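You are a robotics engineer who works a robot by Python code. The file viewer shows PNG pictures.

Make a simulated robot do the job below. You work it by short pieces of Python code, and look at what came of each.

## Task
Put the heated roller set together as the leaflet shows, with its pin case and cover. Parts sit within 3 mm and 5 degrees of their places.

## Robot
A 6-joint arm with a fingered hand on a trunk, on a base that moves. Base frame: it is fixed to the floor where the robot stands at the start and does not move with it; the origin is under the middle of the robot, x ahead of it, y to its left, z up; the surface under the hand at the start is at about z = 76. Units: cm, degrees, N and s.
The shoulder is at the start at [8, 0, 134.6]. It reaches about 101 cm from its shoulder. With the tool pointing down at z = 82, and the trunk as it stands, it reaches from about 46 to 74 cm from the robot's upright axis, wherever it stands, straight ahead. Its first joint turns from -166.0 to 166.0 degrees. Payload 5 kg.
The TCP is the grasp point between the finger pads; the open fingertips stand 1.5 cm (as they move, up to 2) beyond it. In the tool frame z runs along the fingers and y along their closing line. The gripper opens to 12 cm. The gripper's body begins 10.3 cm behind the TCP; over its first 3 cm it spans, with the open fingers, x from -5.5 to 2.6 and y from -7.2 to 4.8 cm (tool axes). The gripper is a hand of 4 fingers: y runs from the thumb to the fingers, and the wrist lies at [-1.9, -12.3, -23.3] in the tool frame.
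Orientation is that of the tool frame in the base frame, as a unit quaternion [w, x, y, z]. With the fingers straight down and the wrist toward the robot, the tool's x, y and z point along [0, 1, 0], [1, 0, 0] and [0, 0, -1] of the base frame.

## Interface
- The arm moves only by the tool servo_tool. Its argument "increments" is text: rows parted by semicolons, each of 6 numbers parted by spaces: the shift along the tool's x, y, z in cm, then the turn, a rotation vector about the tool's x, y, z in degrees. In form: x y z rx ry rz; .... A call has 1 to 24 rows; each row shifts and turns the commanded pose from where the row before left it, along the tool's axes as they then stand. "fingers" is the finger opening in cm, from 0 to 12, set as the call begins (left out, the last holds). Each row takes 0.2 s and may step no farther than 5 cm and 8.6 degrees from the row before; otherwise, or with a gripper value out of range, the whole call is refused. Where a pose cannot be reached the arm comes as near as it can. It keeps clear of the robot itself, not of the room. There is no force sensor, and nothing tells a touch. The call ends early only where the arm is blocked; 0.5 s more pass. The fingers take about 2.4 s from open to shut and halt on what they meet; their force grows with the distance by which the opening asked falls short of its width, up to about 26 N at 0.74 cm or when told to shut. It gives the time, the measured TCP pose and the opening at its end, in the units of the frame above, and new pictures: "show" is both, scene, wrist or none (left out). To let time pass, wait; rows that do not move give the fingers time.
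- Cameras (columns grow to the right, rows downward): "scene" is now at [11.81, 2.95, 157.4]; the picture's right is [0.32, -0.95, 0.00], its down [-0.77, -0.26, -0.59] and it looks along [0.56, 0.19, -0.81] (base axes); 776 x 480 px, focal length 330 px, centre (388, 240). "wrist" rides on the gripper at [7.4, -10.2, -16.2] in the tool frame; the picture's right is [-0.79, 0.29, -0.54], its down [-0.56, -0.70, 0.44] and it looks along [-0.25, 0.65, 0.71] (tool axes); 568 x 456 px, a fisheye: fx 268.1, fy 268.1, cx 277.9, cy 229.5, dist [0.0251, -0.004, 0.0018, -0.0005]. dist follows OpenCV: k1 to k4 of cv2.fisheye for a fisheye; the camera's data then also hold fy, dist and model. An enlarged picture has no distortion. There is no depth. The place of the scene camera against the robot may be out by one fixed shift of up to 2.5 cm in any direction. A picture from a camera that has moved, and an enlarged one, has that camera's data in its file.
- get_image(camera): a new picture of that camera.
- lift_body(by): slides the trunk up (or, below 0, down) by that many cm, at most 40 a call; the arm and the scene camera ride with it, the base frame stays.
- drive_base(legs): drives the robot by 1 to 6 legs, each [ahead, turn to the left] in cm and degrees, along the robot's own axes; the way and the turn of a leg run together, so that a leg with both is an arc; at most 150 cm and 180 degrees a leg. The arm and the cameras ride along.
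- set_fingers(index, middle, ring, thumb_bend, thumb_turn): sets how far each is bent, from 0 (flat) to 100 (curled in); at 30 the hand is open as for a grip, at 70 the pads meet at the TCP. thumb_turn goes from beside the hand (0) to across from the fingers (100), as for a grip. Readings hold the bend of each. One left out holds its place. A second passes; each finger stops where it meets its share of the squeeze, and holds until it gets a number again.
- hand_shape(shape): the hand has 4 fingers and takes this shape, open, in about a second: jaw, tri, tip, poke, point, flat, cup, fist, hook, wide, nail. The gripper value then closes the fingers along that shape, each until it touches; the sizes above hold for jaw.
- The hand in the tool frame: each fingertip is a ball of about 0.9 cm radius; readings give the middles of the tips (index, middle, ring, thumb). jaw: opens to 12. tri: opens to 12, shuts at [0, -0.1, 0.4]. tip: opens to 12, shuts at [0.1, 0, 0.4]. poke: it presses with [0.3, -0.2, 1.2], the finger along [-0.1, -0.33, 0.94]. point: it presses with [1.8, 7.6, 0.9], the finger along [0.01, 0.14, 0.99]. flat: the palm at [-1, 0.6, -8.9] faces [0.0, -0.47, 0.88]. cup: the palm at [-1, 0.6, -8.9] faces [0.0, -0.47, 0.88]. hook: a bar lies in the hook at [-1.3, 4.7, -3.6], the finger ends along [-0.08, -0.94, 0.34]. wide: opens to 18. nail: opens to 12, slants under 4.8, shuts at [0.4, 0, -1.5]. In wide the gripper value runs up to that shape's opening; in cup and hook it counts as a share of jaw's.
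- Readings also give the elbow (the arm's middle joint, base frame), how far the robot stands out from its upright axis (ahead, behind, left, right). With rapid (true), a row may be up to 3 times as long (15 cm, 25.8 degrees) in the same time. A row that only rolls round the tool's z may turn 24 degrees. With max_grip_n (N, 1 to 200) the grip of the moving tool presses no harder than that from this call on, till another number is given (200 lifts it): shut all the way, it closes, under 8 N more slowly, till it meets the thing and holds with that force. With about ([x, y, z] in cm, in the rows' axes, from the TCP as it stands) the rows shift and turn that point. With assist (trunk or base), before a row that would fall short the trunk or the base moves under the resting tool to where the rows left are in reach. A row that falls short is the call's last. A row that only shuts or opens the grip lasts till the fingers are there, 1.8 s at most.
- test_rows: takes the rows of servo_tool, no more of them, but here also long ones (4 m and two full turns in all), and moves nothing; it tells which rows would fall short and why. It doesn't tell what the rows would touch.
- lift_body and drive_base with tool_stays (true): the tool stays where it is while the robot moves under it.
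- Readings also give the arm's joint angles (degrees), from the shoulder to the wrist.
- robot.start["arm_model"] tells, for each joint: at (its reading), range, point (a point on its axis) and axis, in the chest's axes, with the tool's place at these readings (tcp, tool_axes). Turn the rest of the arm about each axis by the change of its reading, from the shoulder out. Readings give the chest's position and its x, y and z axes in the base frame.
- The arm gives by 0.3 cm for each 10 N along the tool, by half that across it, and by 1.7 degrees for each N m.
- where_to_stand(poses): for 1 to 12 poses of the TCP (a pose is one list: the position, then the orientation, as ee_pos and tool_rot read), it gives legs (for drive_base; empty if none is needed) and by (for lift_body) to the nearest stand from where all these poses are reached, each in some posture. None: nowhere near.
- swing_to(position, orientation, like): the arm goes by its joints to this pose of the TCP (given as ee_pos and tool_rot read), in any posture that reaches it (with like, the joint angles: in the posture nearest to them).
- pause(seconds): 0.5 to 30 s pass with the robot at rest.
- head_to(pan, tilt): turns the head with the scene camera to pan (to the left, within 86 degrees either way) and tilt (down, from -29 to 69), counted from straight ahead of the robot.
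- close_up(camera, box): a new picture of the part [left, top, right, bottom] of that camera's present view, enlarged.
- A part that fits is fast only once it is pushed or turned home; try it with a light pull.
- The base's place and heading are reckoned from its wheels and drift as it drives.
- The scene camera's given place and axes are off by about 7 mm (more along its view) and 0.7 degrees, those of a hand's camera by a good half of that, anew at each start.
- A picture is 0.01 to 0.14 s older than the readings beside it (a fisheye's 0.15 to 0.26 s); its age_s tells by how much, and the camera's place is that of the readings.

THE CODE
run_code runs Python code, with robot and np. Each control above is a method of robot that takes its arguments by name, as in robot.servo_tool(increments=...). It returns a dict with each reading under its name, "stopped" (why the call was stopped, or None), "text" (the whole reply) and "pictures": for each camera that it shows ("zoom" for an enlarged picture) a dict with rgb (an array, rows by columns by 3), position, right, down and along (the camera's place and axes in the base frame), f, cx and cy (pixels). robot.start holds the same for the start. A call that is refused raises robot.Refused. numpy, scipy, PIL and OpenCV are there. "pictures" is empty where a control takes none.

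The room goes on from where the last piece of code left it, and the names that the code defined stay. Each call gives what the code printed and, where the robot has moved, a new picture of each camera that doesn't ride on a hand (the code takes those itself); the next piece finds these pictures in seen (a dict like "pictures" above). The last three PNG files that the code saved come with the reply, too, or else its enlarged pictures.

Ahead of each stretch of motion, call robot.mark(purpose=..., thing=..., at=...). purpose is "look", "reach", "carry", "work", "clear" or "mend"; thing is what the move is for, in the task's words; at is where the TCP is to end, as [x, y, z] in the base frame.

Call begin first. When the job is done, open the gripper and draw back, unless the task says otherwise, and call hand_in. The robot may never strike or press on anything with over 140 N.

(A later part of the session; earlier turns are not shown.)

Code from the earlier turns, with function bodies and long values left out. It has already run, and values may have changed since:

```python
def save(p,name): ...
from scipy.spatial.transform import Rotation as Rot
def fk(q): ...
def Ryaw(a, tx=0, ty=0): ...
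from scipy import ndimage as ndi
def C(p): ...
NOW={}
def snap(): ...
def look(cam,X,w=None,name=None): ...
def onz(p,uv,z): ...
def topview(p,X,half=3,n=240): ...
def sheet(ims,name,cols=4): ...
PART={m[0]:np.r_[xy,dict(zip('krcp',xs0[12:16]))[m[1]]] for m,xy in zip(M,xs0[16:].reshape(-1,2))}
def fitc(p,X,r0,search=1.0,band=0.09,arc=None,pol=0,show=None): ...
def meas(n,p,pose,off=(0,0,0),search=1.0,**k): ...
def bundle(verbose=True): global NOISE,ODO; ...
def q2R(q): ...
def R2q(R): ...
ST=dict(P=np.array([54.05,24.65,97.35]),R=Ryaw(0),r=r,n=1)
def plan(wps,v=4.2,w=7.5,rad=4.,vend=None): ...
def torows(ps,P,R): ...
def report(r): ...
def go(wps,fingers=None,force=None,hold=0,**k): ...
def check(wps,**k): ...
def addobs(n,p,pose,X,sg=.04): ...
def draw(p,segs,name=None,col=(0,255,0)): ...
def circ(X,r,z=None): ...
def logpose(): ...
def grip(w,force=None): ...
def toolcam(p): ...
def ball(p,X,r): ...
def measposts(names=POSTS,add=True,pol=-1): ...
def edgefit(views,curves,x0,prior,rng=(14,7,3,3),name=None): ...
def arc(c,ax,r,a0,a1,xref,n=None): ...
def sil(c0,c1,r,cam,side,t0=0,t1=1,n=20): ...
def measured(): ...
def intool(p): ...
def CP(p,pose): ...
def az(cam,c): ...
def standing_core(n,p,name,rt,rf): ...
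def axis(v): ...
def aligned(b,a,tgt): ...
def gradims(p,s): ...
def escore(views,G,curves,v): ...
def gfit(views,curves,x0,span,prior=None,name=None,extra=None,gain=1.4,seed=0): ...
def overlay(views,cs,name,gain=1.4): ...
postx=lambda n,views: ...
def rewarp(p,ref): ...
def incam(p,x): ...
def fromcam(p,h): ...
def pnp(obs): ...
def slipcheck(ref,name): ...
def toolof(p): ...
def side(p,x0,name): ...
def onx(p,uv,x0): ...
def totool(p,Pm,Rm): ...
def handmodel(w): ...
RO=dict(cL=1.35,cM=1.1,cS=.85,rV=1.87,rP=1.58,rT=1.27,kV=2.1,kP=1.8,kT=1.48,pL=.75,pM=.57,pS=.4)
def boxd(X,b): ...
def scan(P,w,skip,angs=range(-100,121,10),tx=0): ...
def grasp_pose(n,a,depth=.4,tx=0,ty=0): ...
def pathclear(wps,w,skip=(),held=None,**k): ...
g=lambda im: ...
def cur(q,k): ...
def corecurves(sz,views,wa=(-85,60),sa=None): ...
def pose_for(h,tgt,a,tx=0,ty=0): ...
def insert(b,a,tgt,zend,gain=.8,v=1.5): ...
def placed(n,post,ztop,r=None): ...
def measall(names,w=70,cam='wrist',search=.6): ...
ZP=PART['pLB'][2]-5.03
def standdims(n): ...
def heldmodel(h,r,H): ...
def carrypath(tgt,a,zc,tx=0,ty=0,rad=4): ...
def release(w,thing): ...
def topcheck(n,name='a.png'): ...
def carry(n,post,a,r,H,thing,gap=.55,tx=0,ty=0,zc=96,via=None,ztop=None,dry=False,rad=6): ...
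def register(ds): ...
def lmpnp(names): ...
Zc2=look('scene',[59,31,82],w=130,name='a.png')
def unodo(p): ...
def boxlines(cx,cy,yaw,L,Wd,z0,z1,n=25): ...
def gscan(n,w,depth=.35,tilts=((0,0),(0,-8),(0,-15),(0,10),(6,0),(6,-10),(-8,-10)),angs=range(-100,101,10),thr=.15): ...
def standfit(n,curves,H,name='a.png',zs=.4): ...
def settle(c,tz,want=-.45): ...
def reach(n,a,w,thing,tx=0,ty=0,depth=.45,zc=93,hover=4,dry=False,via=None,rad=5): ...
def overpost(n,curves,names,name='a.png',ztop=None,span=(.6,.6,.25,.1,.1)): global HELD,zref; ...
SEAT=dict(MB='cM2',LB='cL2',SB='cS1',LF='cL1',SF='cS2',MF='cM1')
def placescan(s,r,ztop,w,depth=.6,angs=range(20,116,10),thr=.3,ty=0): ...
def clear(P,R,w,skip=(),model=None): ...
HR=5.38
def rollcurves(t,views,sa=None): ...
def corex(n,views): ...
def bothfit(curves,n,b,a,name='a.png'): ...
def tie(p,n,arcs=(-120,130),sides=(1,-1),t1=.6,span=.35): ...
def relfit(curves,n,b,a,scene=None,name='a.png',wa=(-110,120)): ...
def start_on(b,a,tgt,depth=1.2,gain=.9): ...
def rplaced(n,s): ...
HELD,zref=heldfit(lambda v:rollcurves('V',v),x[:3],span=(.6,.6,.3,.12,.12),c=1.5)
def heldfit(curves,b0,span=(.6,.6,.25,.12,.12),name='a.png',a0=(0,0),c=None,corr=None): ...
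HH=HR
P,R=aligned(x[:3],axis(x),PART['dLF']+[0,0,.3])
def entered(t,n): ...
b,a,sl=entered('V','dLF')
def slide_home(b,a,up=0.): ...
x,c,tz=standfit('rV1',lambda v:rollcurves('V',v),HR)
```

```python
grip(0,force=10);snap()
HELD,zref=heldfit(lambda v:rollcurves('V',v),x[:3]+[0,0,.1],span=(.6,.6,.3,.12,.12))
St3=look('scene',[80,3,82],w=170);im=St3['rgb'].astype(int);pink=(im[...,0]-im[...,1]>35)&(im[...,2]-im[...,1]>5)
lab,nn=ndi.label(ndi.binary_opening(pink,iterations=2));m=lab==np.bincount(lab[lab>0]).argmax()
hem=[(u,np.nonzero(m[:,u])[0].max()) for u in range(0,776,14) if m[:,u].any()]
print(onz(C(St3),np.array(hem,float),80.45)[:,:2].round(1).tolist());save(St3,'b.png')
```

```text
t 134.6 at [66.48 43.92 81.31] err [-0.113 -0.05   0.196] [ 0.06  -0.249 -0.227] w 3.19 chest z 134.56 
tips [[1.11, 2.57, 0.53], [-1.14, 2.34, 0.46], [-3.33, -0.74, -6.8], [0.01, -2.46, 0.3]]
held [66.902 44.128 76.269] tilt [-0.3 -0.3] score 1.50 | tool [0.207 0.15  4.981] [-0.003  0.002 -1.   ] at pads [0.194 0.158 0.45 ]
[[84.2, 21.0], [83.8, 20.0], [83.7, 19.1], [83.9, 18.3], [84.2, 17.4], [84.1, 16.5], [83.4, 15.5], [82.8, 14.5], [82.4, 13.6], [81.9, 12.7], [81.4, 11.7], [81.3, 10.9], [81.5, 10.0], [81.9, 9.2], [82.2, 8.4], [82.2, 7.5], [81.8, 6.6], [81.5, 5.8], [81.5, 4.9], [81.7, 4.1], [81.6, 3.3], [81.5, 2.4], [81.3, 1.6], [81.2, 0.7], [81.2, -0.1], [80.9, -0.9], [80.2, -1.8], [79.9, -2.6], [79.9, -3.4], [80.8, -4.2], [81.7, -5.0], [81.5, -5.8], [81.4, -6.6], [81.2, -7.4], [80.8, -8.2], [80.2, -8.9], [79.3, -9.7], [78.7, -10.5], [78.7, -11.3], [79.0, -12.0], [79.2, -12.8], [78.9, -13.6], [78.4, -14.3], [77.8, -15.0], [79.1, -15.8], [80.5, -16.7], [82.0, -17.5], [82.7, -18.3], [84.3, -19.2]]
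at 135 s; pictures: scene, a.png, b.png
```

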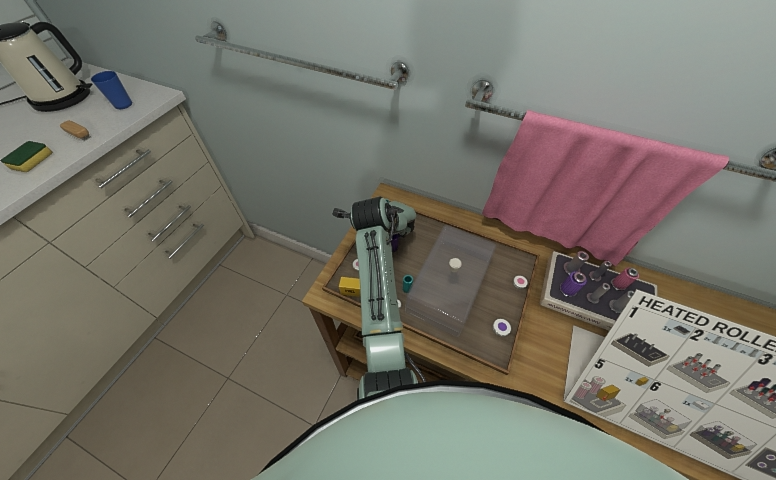

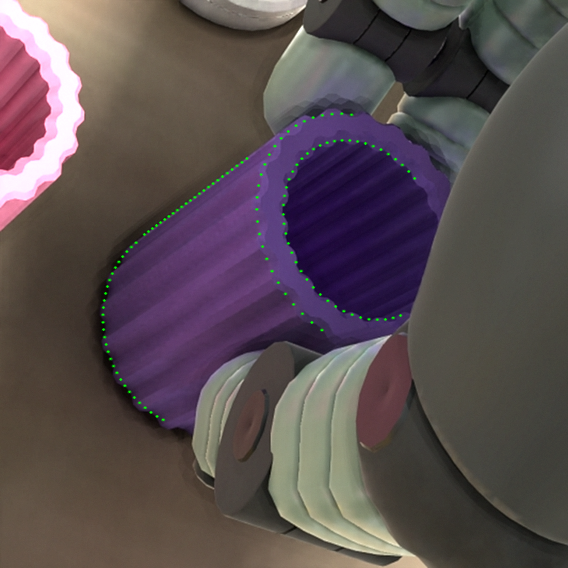

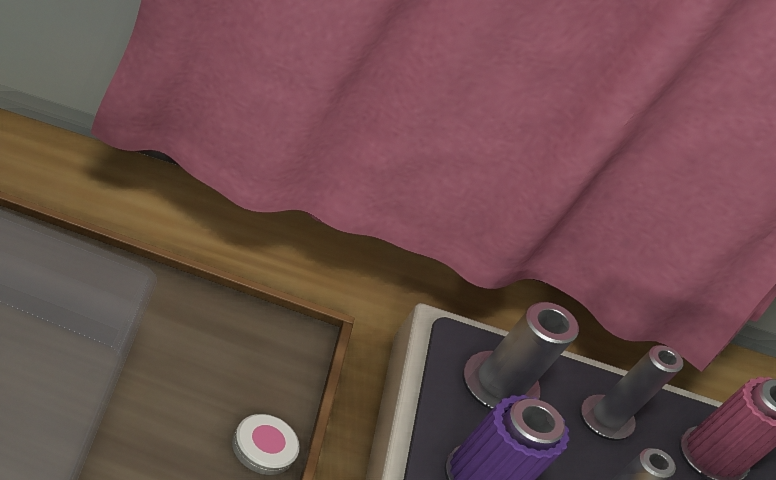

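```python
def carry2(n,s,a,thing,gap=.55,zc=95.5,ty=0,first=(0,0),via=None,rad=4,r=None,H=None,ztop=None,dry=False):
    T_=PART['d'+s] if ztop is None else np.r_[PART['d'+s][:2],ztop]
    P,R=pose_for(HELD,T_+[0,0,gap],a,0,ty);P0=ST['P'].copy()
    wp=[(np.r_[P0[:2]+first,zc-.5],ST['R']),(np.r_[P[:2]-[.4,0],zc],R),(P,R)]
    if via is not None:wp.insert(1,(np.r_[via,zc],Rot.from_matrix([ST['R'],R]).mean().as_matrix()))
    check(wp,rad=rad);pathclear(wp,ST['r']['gripper_width'],(n,SEAT[s],'r'+s),held=heldmodel(HELD,RO[n[:2]],HH) if HH>3 else None,rad=rad)
    if dry:return wp
    robot.mark(purpose='carry',thing=thing,at=list(P-[0,0,gap+(6.2 if HH>3 else .6)]));go(wp,rad=rad);snap()
carry2('rV1','LB',60,'a purple roller, onto the back large core',via=(70,16))
b,a=overpost('dLB',lambda v:rollcurves('V',v),['dLF','dSF','kP2'],name=None)
x=relfit(lambda v:rollcurves('V',v),'dLB',b,a);z=look('scene',b,name='c.png')
print([('%.2f %s'%clear(ST['P']-[0,0,d],ST['R'],3.9,('cL2','rV1'))) for d in(4,5,6,6.7)])
```

```text
rows 18 ik err 0.00 leaflet 20.7 maxstep 6 [ 18.  34.   0.  84. -24. -89.  36.]
path clear [('1.1', 'towel'), ('1.0', 'towel')] min 1.0
t 138.7 at [73.16 -4.13 91.91] err [ 0.065  0.062 -0.088] [ 0.061 -0.121 -0.093] w 3.12 chest z 134.56 
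pnp [('dLF', [-0.11, -0.02]), ('kP2', [0.06, -0.05])] [-0.069 -0.07  -0.014 -0.003 -0.226 -0.464] 0.028
rigid guess [0.141 0.036 0.482] [ 0.002 -0.002  1.   ]
held [73.491 -4.162 86.97 ] tilt [ 0.4 -1.9] score 1.54 | tool [0.232 0.124 4.96 ] [-0.015  0.031 -0.999] at pads [0.166 0.262 0.45 ]
refit [0.15  0.072 0.504] [ 0.007 -0.033  0.999]
tie wrist [0.024 0.09 ] 2.74
rel [0.123 0.005 0.533] [ 0.4 -2.1] 1.60
['0.71 towel', '0.52 cS1', '0.26 cS1', '0.17 cS1']
at 139 s; pictures: scene, a.png, c.png
```

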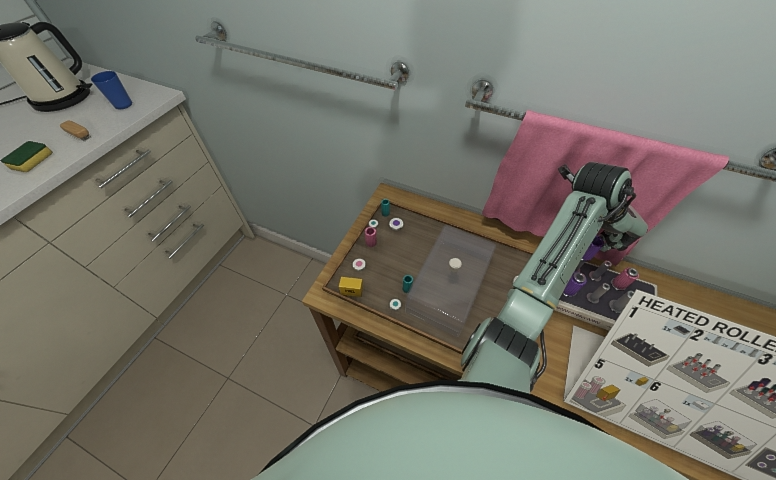

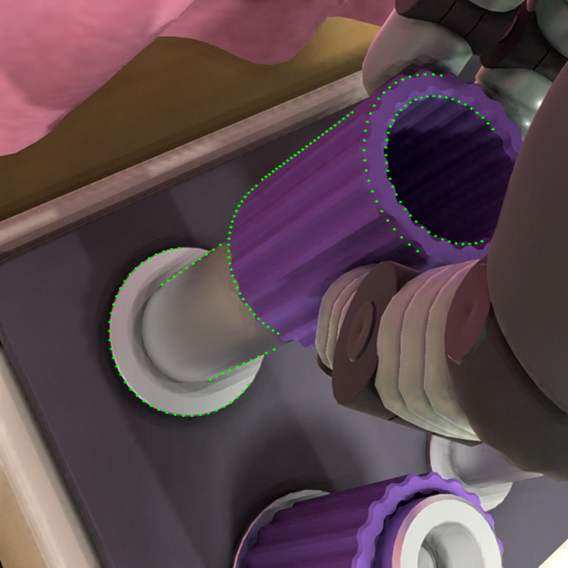

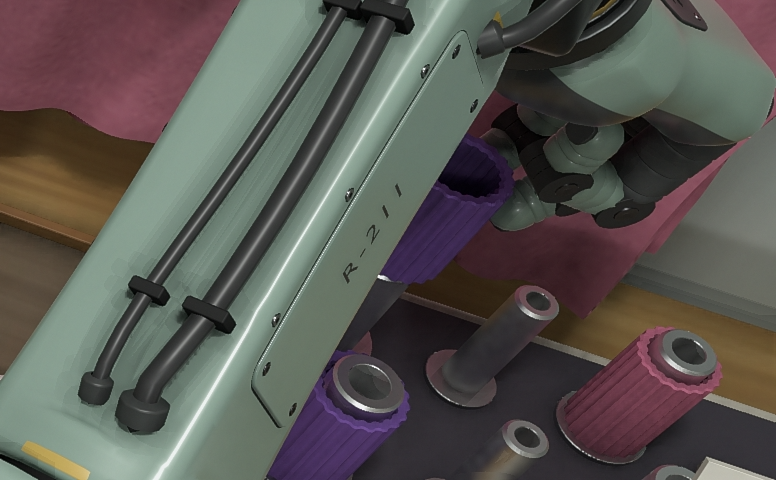

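```python
start_on(x[:3],axis(x),PART['dLB'],gain=.8,depth=1.4);b,a,sl=entered('V','dLB')
if sl<.4 and PART['dLB'][2]-b[2]>.8:
    slide_home(b,a,.4);z=look('scene',PART['dLB']-[0,0,2],name='b.png');z=look('wrist',PART['dLB']-[0,0,2],w=160,name='c.png')
```

```text
t 139.9 at [73.1  -4.21 89.99] err [ 0.14  -0.193 -0.067] [ 0.007 -0.259  0.276] w 3.12 chest z 134.56 
held [73.336 -4.239 85.197] tilt [0.1 0. ] score 1.63 | tool [0.226 0.096 4.961] [-0.01   0.039 -0.999] at pads [0.18  0.274 0.45 ]
slip [-0.019  0.021 -0.002] foot below core top 1.27
t 141.5 at [72.94 -3.96 85.49] err [-0.017  0.058 -0.017] [-0.104 -0.289  0.277] w 3.16 chest z 134.56
at 142 s; pictures: scene, a.png, b.png, c.png
```

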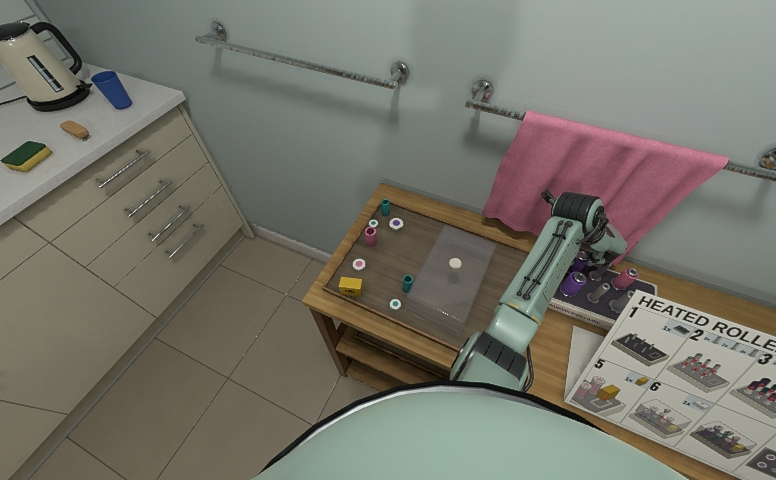

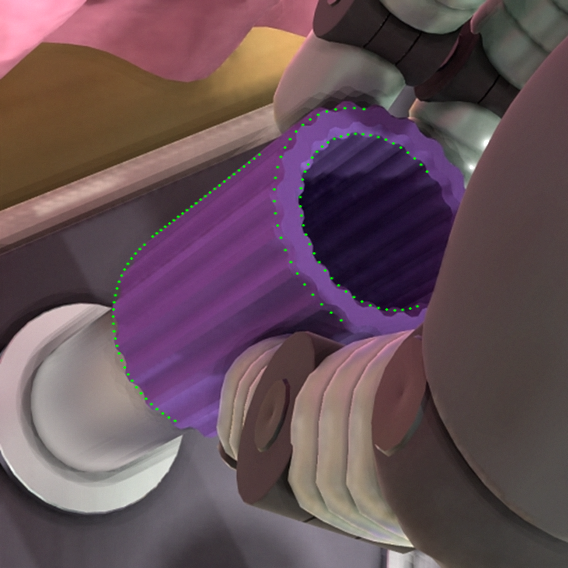

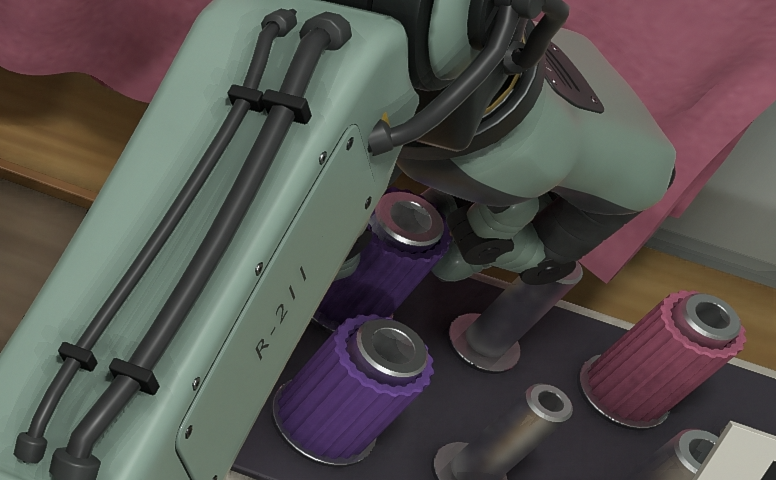

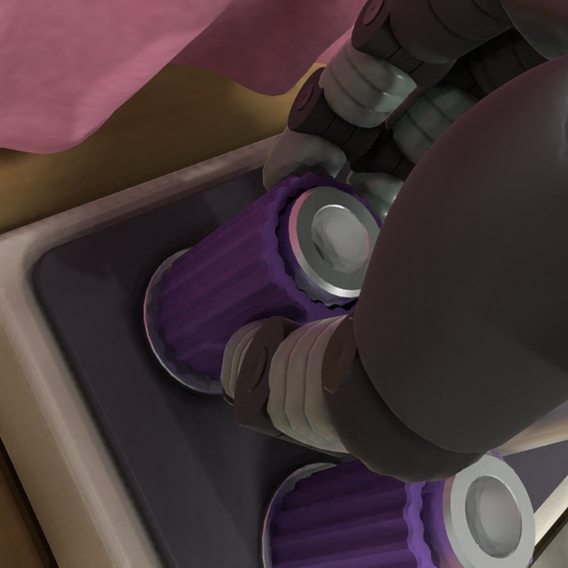

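```python
rplaced('rV1','LB');release(4.0,'the purple roller on its core')
P,R=grasp_pose('rT2',-6,.75,0,-28);print([('%.2f %s'%clear(P+[0,0,d],R,3.6,('rT2',))) for d in(0,.5,1,2,3,4)])
z=look('wrist',PART['dLB']-[0,0,2],w=160,name='c.png')
reach('rT2',-6,3.3,'the teal roller beside the cover',ty=-28,depth=.75,zc=93.5,hover=5.5,via=[([62,16,94],Ryaw(28,0,-14))],dry=True)
```

```text
t 143.0 at [72.95 -3.96 85.51] err [-0.007  0.058  0.003] [ 0.037 -0.37   0.278] w 3.99 chest z 134.56 
tips [[1.06, 2.77, 0.51], [-1.05, 2.94, 0.48], [-3.28, -0.73, -6.86], [0.01, -3.0, 0.32]]
['0.49 cover', '0.49 cover', '0.49 cover', '0.49 cover', '0.49 cover', '0.50 cover']
at grasp (np.float64(0.5309890482158982), 'cover')
rows 16 ik err 0.00 leaflet 19.0 maxstep 6 [-33.   3.   0. 117. -38. -93.   6.]
path clear [('0.5', 'rLB'), ('1.1', 'towel'), ('1.2', 'cover')] min 0.5
at 143 s; pictures: scene, c.png
```

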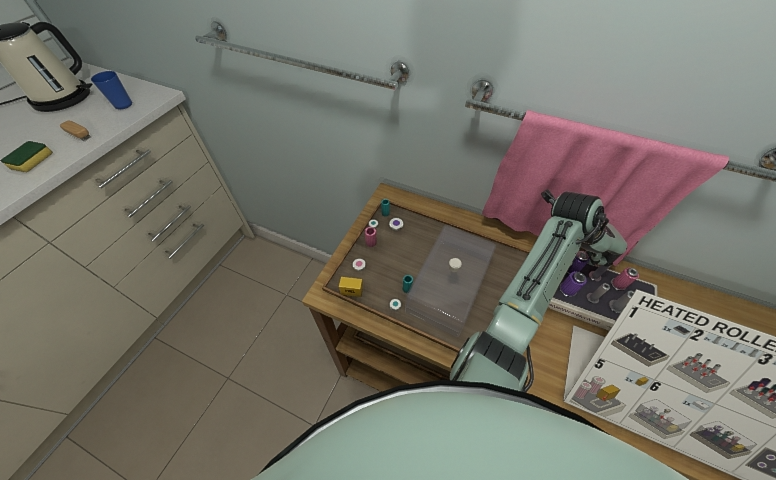

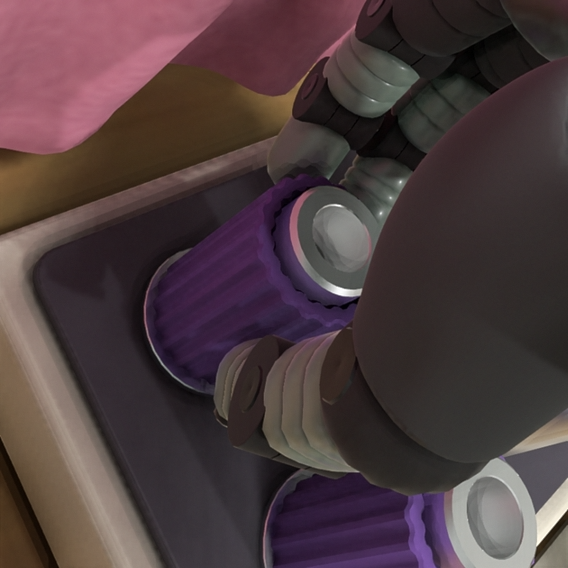

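```python
reach('rT2',-6,3.3,'the teal roller beside the cover',ty=-28,depth=.75,zc=93.5,hover=5.5,via=[([62,16,94],Ryaw(28,0,-14))])
x,c,tz=standfit('rT2',lambda v:rollcurves('T',v),HR);z=look('scene',PART['rT2'],name='c.png')
```

```text
at grasp (np.float64(0.5309890482158982), 'cover')
rows 16 ik err 0.00 leaflet 19.0 maxstep 6 [-33.   3.   0. 117. -38. -93.   6.]
path clear [('0.5', 'rLB'), ('1.1', 'towel'), ('1.2', 'cover')] min 0.5
t 147.2 at [54.75 35.62 86.58] err [-0.084 -0.073  0.045] [0.215 0.145 0.232] w 3.9 chest z 134.56 
hover: part [ 0.034 -0.419  0.   ] hand [ 0.087 -0.146  0.073] r 0.872 e 0.011
t 149.0 at [54.62 35.4  81.1 ] err [-0.183 -0.129  0.065] [0.374 0.114 0.077] w 3.38 chest z 134.56 
stand [-0.152 -0.108  0.089] score 1.71 axis at pads [0.28 0.29 0.45] top z -0.69
at 149 s; pictures: scene, a.png, c.png
```

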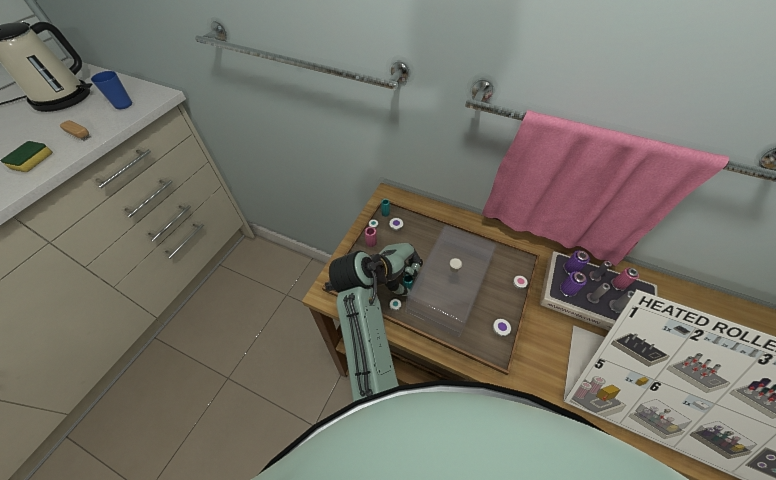

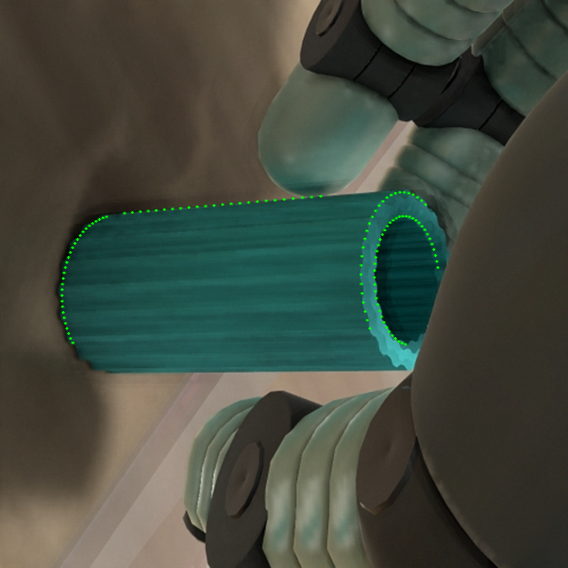

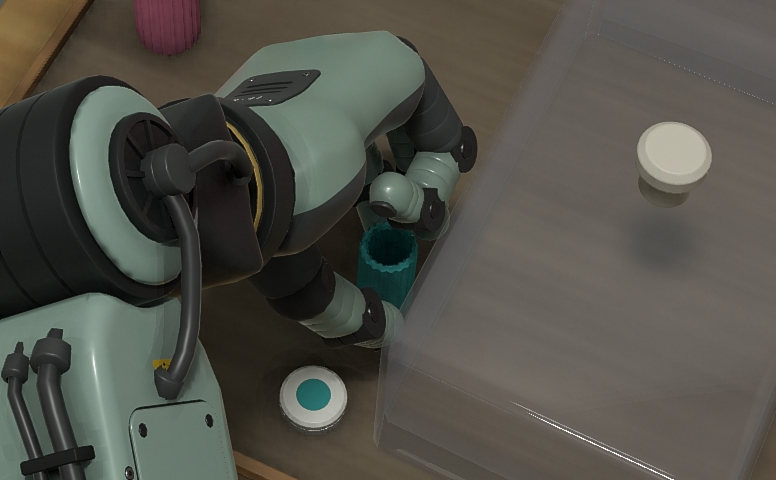

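```python
zz=look('scene',[60,25,87]);X,rr,e,im=fitc(C(zz),[60.13,25.3,87.3],1.45,.8,pol=0,band=.15);X0,rr0,e0,_=fitc(C(Zc2),[60.13,25.3,87.3],1.45,.8,pol=0,band=.15);print('knob now',X,rr,'before',X0,rr0)
grip(0,force=10);snap()
HELD,zref=heldfit(lambda v:rollcurves('T',v),x[:3]-[0,0,.05],span=(.6,.6,.3,.12,.12))
wp=carry2('rT2','SF',52,'',ty=-28,first=(0,1.5),gap=.7,zc=96,dry=True)
print([('%.2f %s'%clear(wp[-1][0]-[0,0,d],wp[-1][1],2.7,('cS2','rT2'))) for d in(4,5,6,6.9)])
```

```text
knob now [60.083 25.192 87.3  ] 1.5087765141631875 before [60.108 25.309 87.3  ] 1.507782108791364
t 150.3 at [54.68 35.52 81.14] err [-0.123 -0.009  0.105] [0.393 0.135 0.152] w 1.87 chest z 134.56 
tips [[1.21, 1.94, 0.38], [-1.15, 1.58, 0.52], [-3.23, -0.83, -6.6], [-0.06, -1.96, 0.3]]
held [54.798 35.321 76.344] tilt [ 0.5 -0.7] score 1.73 | tool [2.188 0.021 4.214] [-0.475  0.007 -0.88 ] at pads [0.158 0.051 0.45 ]
rows 18 ik err 0.00 leaflet 20.3 maxstep 7 [ 17.  33.   0.  82. -41. -92.  15.]
path clear [('0.6', 'cover'), ('1.2', 'cover')] min 0.6
['1.74 cM1', '1.17 cM1', '0.94 cM1', '0.48 cL1']
at 150 s; pictures: scene, a.png
```

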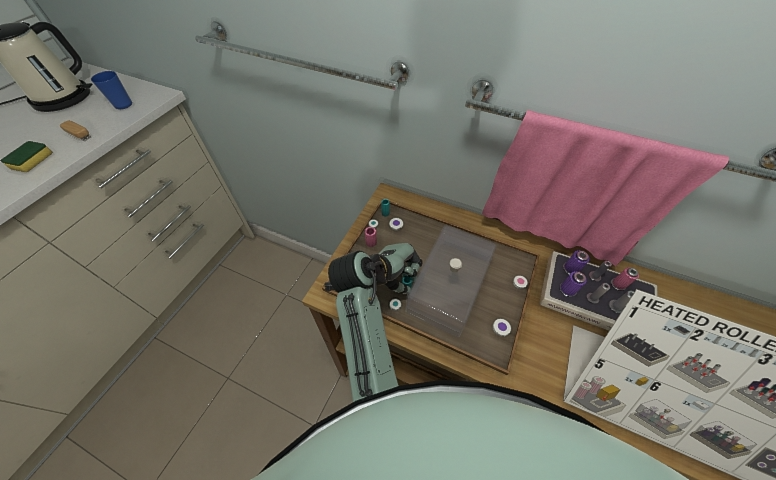

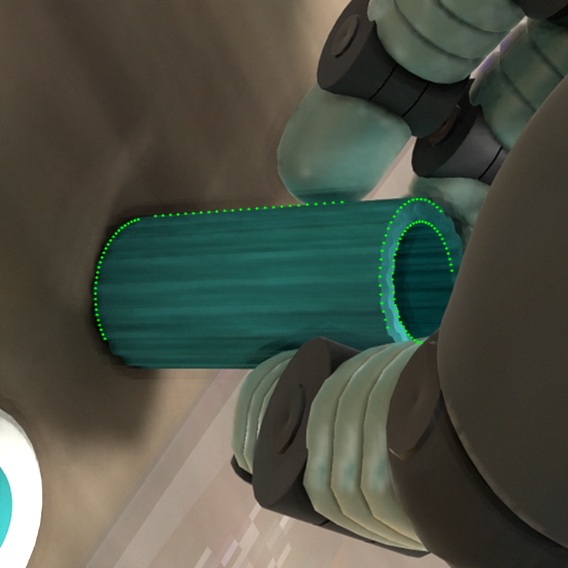

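```python
carry2('rT2','SF',52,'a teal roller, onto the front small core',ty=-28,first=(0,2.2),gap=.7,zc=96)
b,a=overpost('dSF',lambda v:rollcurves('T',v),['dLB','dSB','dMB','dLF'],name=None,span=(.9,.9,.3,.2,.2))
x=relfit(lambda v:rollcurves('T',v,sa=(-50,85)),'dSF',b,a,scene=(-60,130))
```

```text
rows 18 ik err 0.00 leaflet 20.3 maxstep 7 [ 17.  33.   0.  82. -41. -92.  15.]
path clear [('0.7', 'cover'), ('1.4', 'cover')] min 0.7
t 154.4 at [66.06 -9.45 92.05] err [ 0.041 -0.161  0.136] [ 0.249 -0.07  -0.022] w 1.66 chest z 134.56 
pnp [('dLB', [-0.19, -0.12]), ('dSB', [-0.22, -0.25]), ('dMB', [-0.16, -0.4]), ('dLF', [-0.33, -0.11])] [-0.241 -0.204  0.255 -0.014 -0.081  0.038] 0.043
rigid guess [ 0.271 -0.317  0.486] [-0.001 -0.006  1.   ]
held [ 65.947 -10.04   87.013] tilt [8.2 3. ] score 2.08 | tool [1.752 0.099 4.378] [-0.339  0.049 -0.94 ] at pads [0.335 0.302 0.45 ]
refit [-0.046 -0.662  0.547] [0.141 0.051 0.989]
tie wrist [0.063 0.007] 1.69
tie scene [-0.     0.011] 2.75
rel [-0.056 -0.474  0.767] [8.4 4.1] 1.80
at 154 s; pictures: scene, a.png
```

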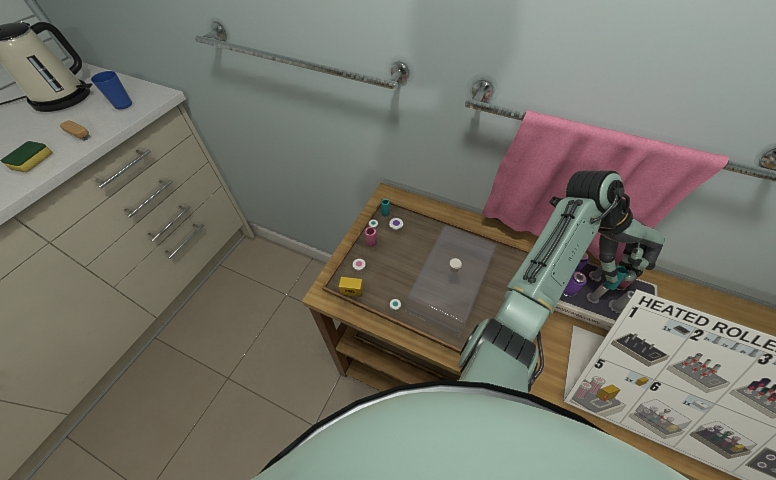

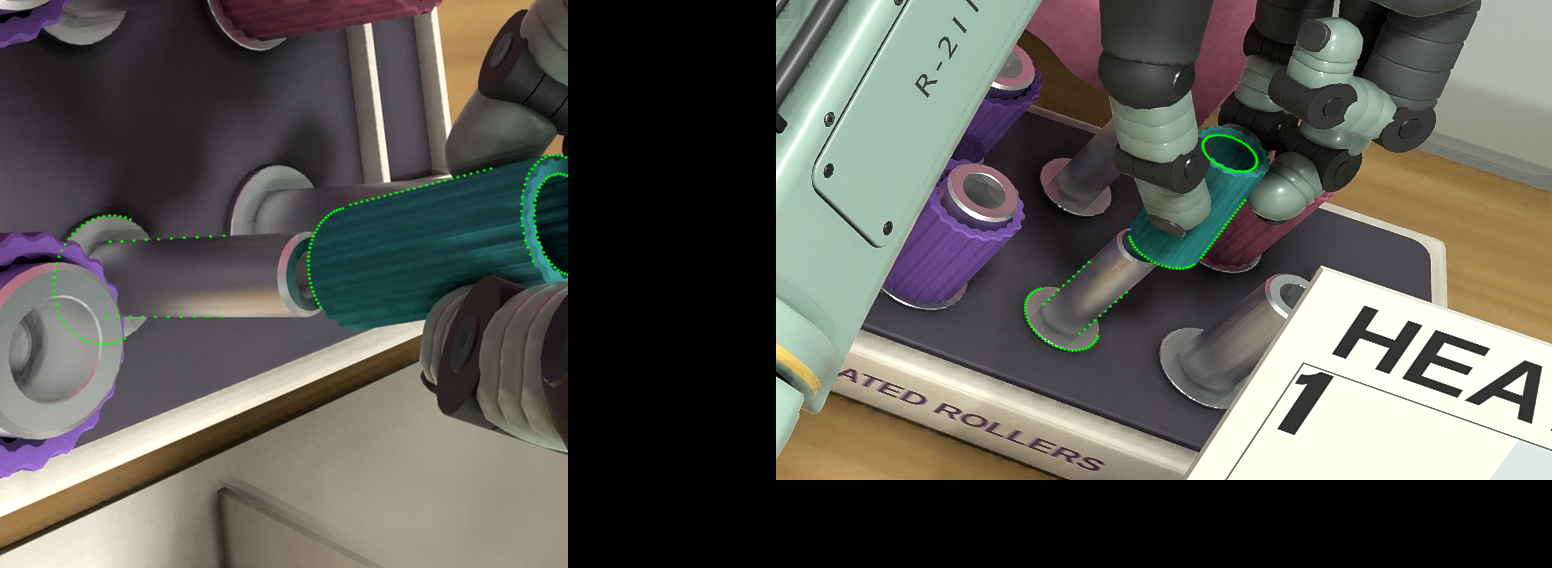

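```python
P,R=aligned(x[:3],axis(x),PART['dSF']+[0,0,.4]);print([('%.2f %s'%clear(P-[0,0,d],R,2.7,('cS2','rT2'))) for d in(0,4,5,6,6.6)])
go([(P,R)],v=1.5,w=4);snap()
lmpnp(['dLB','dSB','dMB','dLF']);b,a=fromcam(CP(NOW['wrist'],ST['n']),HELD)
HELD,zref=heldfit(lambda v:rollcurves('T',v),b,span=(.5,.5,.25,.1,.1),a0=a[:2],corr=ST['n'],name=None);b,a=fromcam(CP(NOW['wrist'],ST['n']),HELD);print(b-PART['dSF'],a)
def relfit(curves,n,b,a,scene=None,name='a.png',wa=(-110,120)):
    z=look('wrist',PART[n]+[0,0,1.2],w=135);v=[tie(CP(z,ST['n']),n,wa)]
    if scene is not None:v.append(tie(C(look('scene',b+[0,0,0.])),n,scene,(1,),span=.2))
    x,sc=gfit(v,curves(v),np.r_[b,a[:2]],[.45,.45,.35,.04,.04],prior=[.45,.45,.2,.04,.04],name=name,extra=corex(n,v));print('rel',x[:3]-PART[n],np.degrees(x[3:]).round(1),'%.2f'%sc);return x
x=relfit(lambda v:rollcurves('T',v,sa=(-50,85)),'dSF',b,a,scene=(-60,130));z=look('wrist',PART['dSF'],w=60,name='b.png')
```

```text
['4.63 cM1', '1.28 cM1', '0.68 cM1', '0.51 cM1', '0.51 cM1']
t 156.1 at [65.48 -9.29 91.63] err [ 0.088 -0.144  0.093] [0.186 0.003 0.234] w 1.59 chest z 134.56 
pnp [('dLB', [-0.03, 0.05]), ('dSB', [-0.04, -0.1]), ('dMB', [0.0, -0.23]), ('dLF', [-0.16, 0.0])] [-0.144 -0.061  0.365 -0.056 -0.064  0.109] 0.034
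held [66.088 -9.213 86.63 ] tilt [-1.8 -4.2] score 1.96 | tool [ 1.926 -0.038  4.263] [-0.391  0.077 -0.917] at pads [0.299 0.281 0.45 ]
[0.094 0.165 0.164] [-0.032 -0.074  0.997]
tie wrist [ 0.037 -0.034] 1.67
tie scene [-0.005  0.013] 2.73
rel [0.072 0.243 0.28 ] [-1.6 -3.3] 1.65
at 156 s; pictures: scene, a.png, b.png
```

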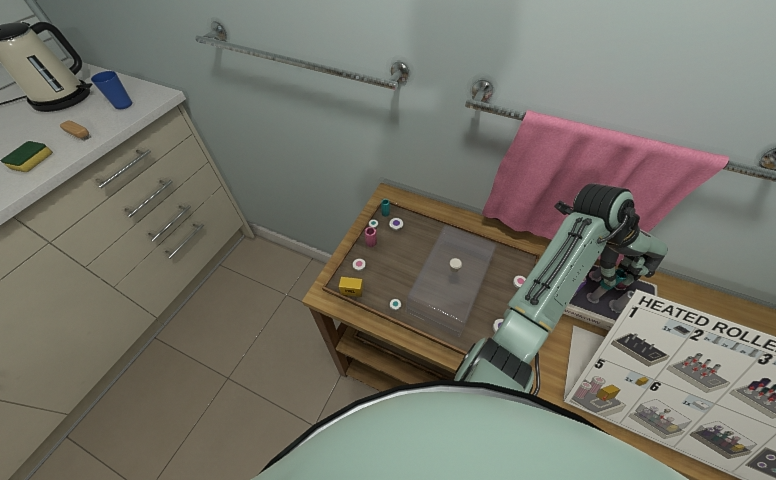

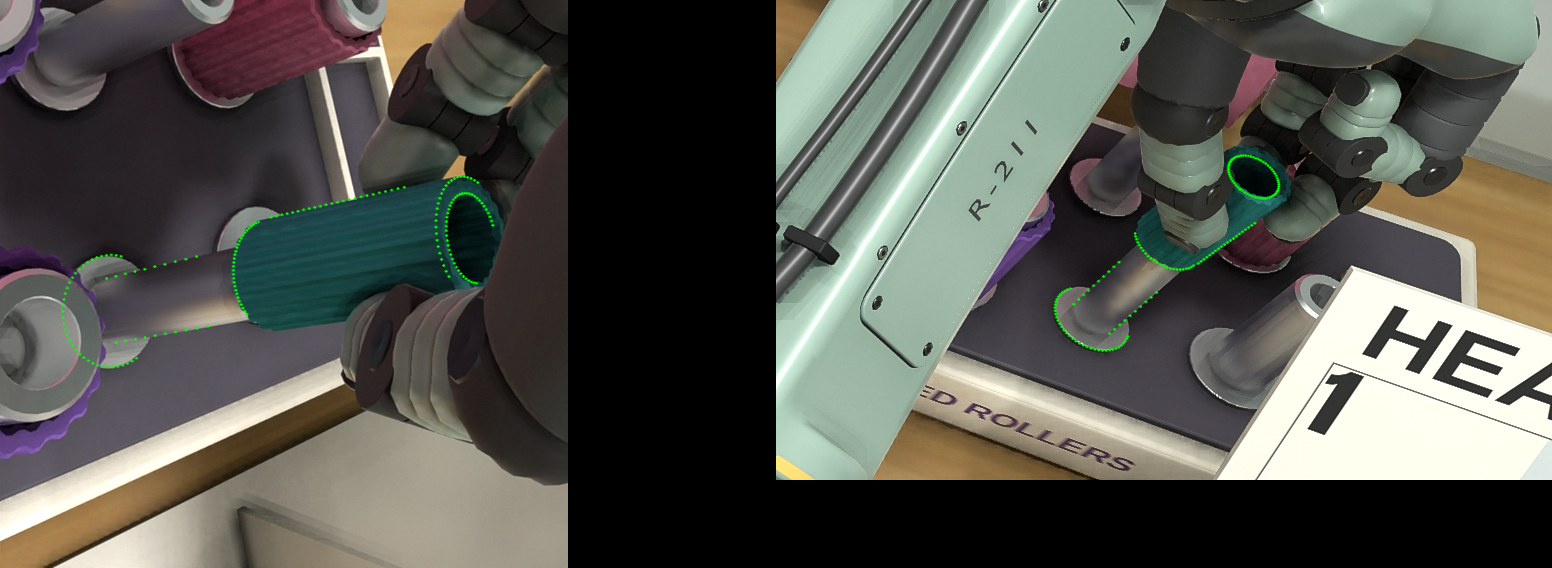

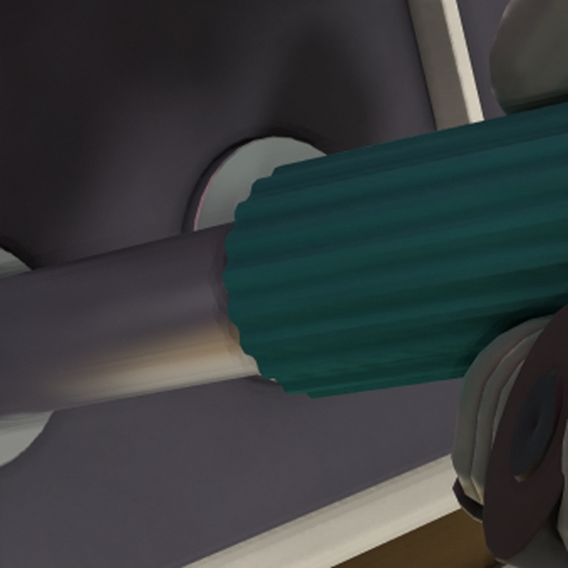

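```python
xm=x.copy();xm[:2]=PART['dSF'][:2]+[.08,.21];xm[3:]*=.6
start_on(xm[:3],axis(xm),PART['dSF'],gain=.9,depth=1.2);b,a,sl=entered('T','dSF');z=look('scene',PART['dSF'],name='b.png')
```

```text
t 157.4 at [65.49 -9.24 90.02] err [ 0.089 -0.069 -0.044] [0.176 0.065 0.091] w 1.73 chest z 134.56 
held [65.786 -9.426 85.53 ] tilt [0.1 0.5] score 1.97 | tool [1.852 0.016 4.271] [-0.355  0.048 -0.934] at pads [0.398 0.213 0.45 ]
slip [-0.024 -0.086  0.022] foot below core top 0.94
at 157 s; pictures: scene, a.png, b.png
```

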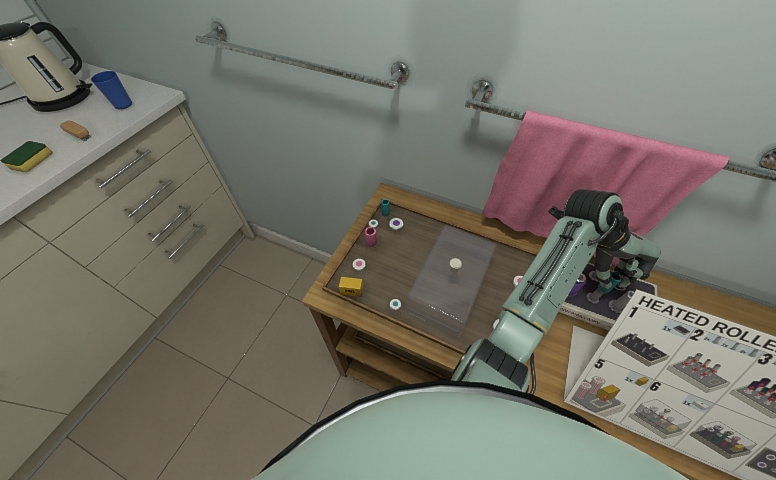

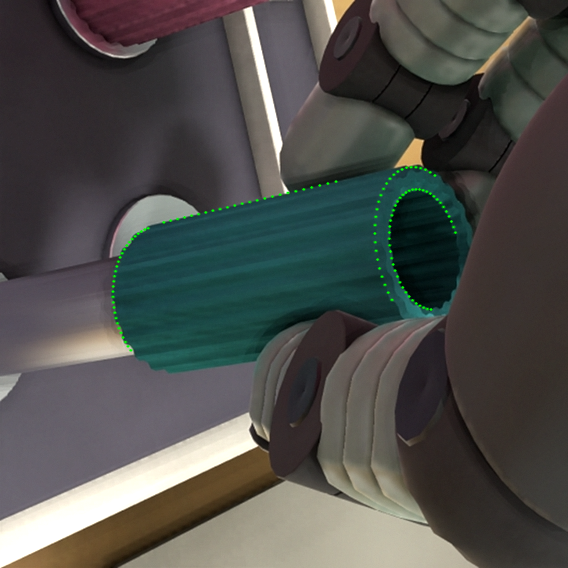

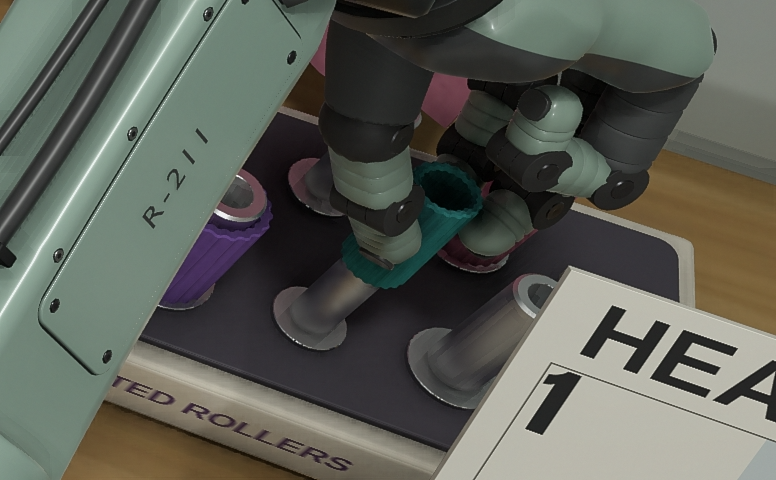

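```python
print([('%.2f %s'%clear(ST['P']-[0,0,d],ST['R'],2.8,('cS2','rT2'))) for d in(3,4,4.7,5.2)])
slide_home(b,a,.6);z=look('scene',PART['dSF']-[0,0,2],name='b.png')
rplaced('rT2','SF');release(2.9,'the teal roller on its core')
reach('rT1',0,3.8,'the teal roller in the far corner',depth=.6,zc=92.5,hover=4)
x,c,tz=standfit('rT1',lambda v:rollcurves('T',v),HR);z=look('scene',[69.5,-10,84],name='c.png')
placescan('SB',1.27,ZP+5.6,2.64,depth=.45,angs=range(50,76,3),thr=.2)
```

```text
['1.03 cM1', '0.57 cM1', '0.52 cM1', '0.52 cM1']
t 159.0 at [65.52 -9.1  85.4 ] err [0.126 0.098 0.02 ] [ 0.24  -0.003  0.35 ] w 1.6 chest z 134.56 
t 160.6 at [65.51 -9.08 85.43] err [0.116 0.118 0.05 ] [ 0.24  -0.003  0.35 ] w 2.77 chest z 134.56 
tips [[1.18, 2.43, 0.57], [-1.22, 2.32, 0.51], [-3.23, -0.73, -6.58], [0.05, -2.5, 0.45]]
at grasp (np.float64(2.959493462123412), 'kT1')
rows 20 ik err 0.00 leaflet 17.2 maxstep 6 [-24.  35.   0.  69. -15. -71.  25.]
path clear [('-0.0', 'rSF')] min -0.0
t 165.0 at [77.96 50.05 85.43] err [-0.035  0.182  0.216] [ 0.243  0.081 -0.081] w 2.77 chest z 134.56 
hover: part [-0.232  0.043  0.   ] hand [0.031 0.012 0.168] r 0.866 e 0.016
t 166.2 at [77.68 49.81 81.43] err [-0.158 -0.077  0.216] [ 0.243  0.081 -0.081] w 3.47 chest z 134.56 
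stand [ 0.018  0.1   -0.006] score 1.64 axis at pads [0.278 0.276 0.45 ] top z -0.18
SB 50:+3.75 | 53:+1.00 | 56:+1.25 | 59:+1.50 | 62:+1.75 | 65:+2.00 | 68:+2.00 | 71:+2.25 | 74:+2.25
at 166 s; pictures: scene, b.png, a.png, c.png
```

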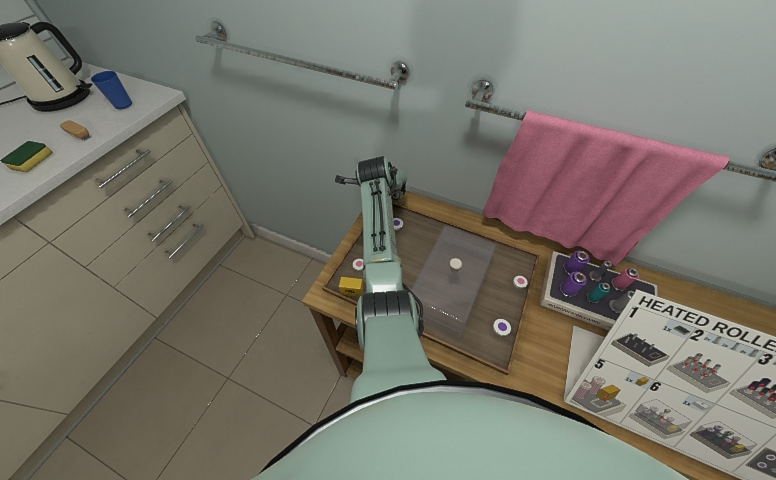

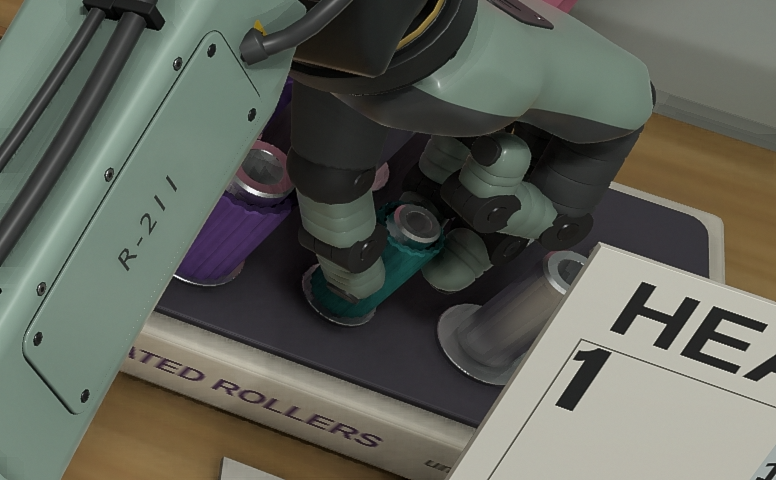

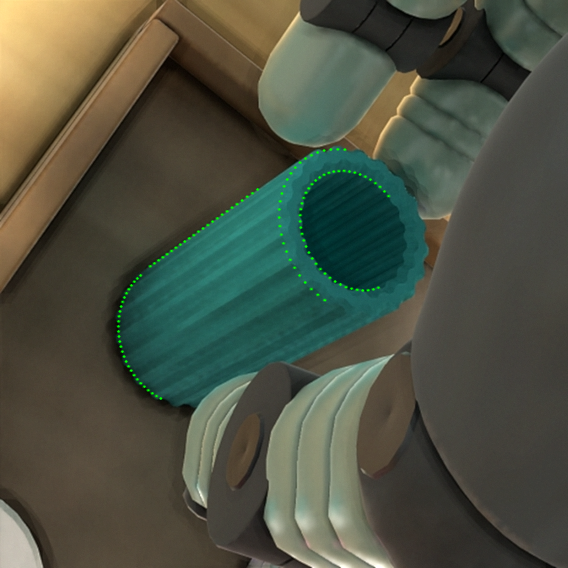

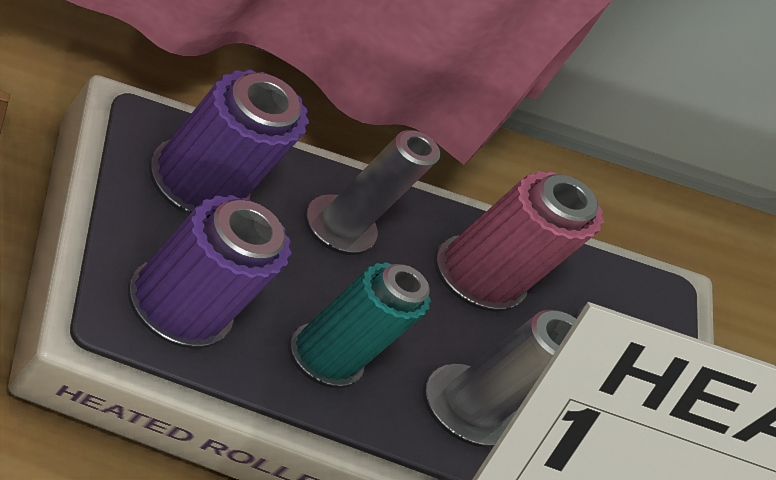

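```python
grip(0,force=10);snap()
HELD,zref=heldfit(lambda v:rollcurves('T',v),x[:3],span=(.6,.6,.3,.12,.12),name='b.png')
carry2('rT1','SB',60,'a teal roller, onto the back small core',via=(70.5,18),zc=95.5,gap=.6)
b,a=overpost('dSB',lambda v:rollcurves('T',v),['dLB','dLF','dSF','dMF'],name=None,span=(.8,.8,.3,.15,.15))
x=relfit(lambda v:rollcurves('T',v),'dSB',b,a);z=look('scene',b,name='c.png')
```

```text
t 167.5 at [77.69 49.81 81.46] err [-0.148 -0.077  0.246] [ 0.243  0.081 -0.081] w 1.57 chest z 134.56 
tips [[1.13, 1.71, 0.51], [-1.07, 1.64, 0.5], [-3.26, -0.85, -6.78], [-0.02, -1.92, 0.32]]
held [78.185 49.882 76.507] tilt [-0.2  0.2] score 1.59 | tool [0.109 0.189 5.142] [ 0.008 -0.003 -1.   ] at pads [0.147 0.173 0.45 ]
rows 21 ik err 0.00 leaflet 17.2 maxstep 6 [ 23.  36.   0.  80. -21. -86.  33.]
path clear [('1.2', 'towel'), ('1.0', 'towel')] min 1.0
t 172.1 at [ 72.49 -10.27  92.  ] err [-0.198 -0.324 -0.207] [0.267 0.012 0.27 ] w 1.43 chest z 134.56 
pnp [('dLB', [-0.04, 0.18]), ('dLF', [-0.1, 0.14]), ('dSF', [-0.05, 0.11]), ('dMF', [0.03, 0.11])] [ 0.015 -0.035  0.168 -0.022  0.256  0.288] 0.031
rigid guess [-0.101 -0.57   0.519] [ 0.    -0.001  1.   ]
held [ 72.728 -10.521  87.107] tilt [ 2.2 -1.2] score 1.85 | tool [0.079 0.091 5.02 ] [ 0.032  0.034 -0.999] at pads [0.224 0.246 0.45 ]
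refit [-0.176 -0.502  0.641] [ 0.039 -0.022  0.999]
tie wrist [-0.025 -0.067] 2.74
rel [-0.149 -0.43   0.641] [ 2.2 -1.3] 1.89
at 172 s; pictures: scene, b.png, a.png, c.png
```

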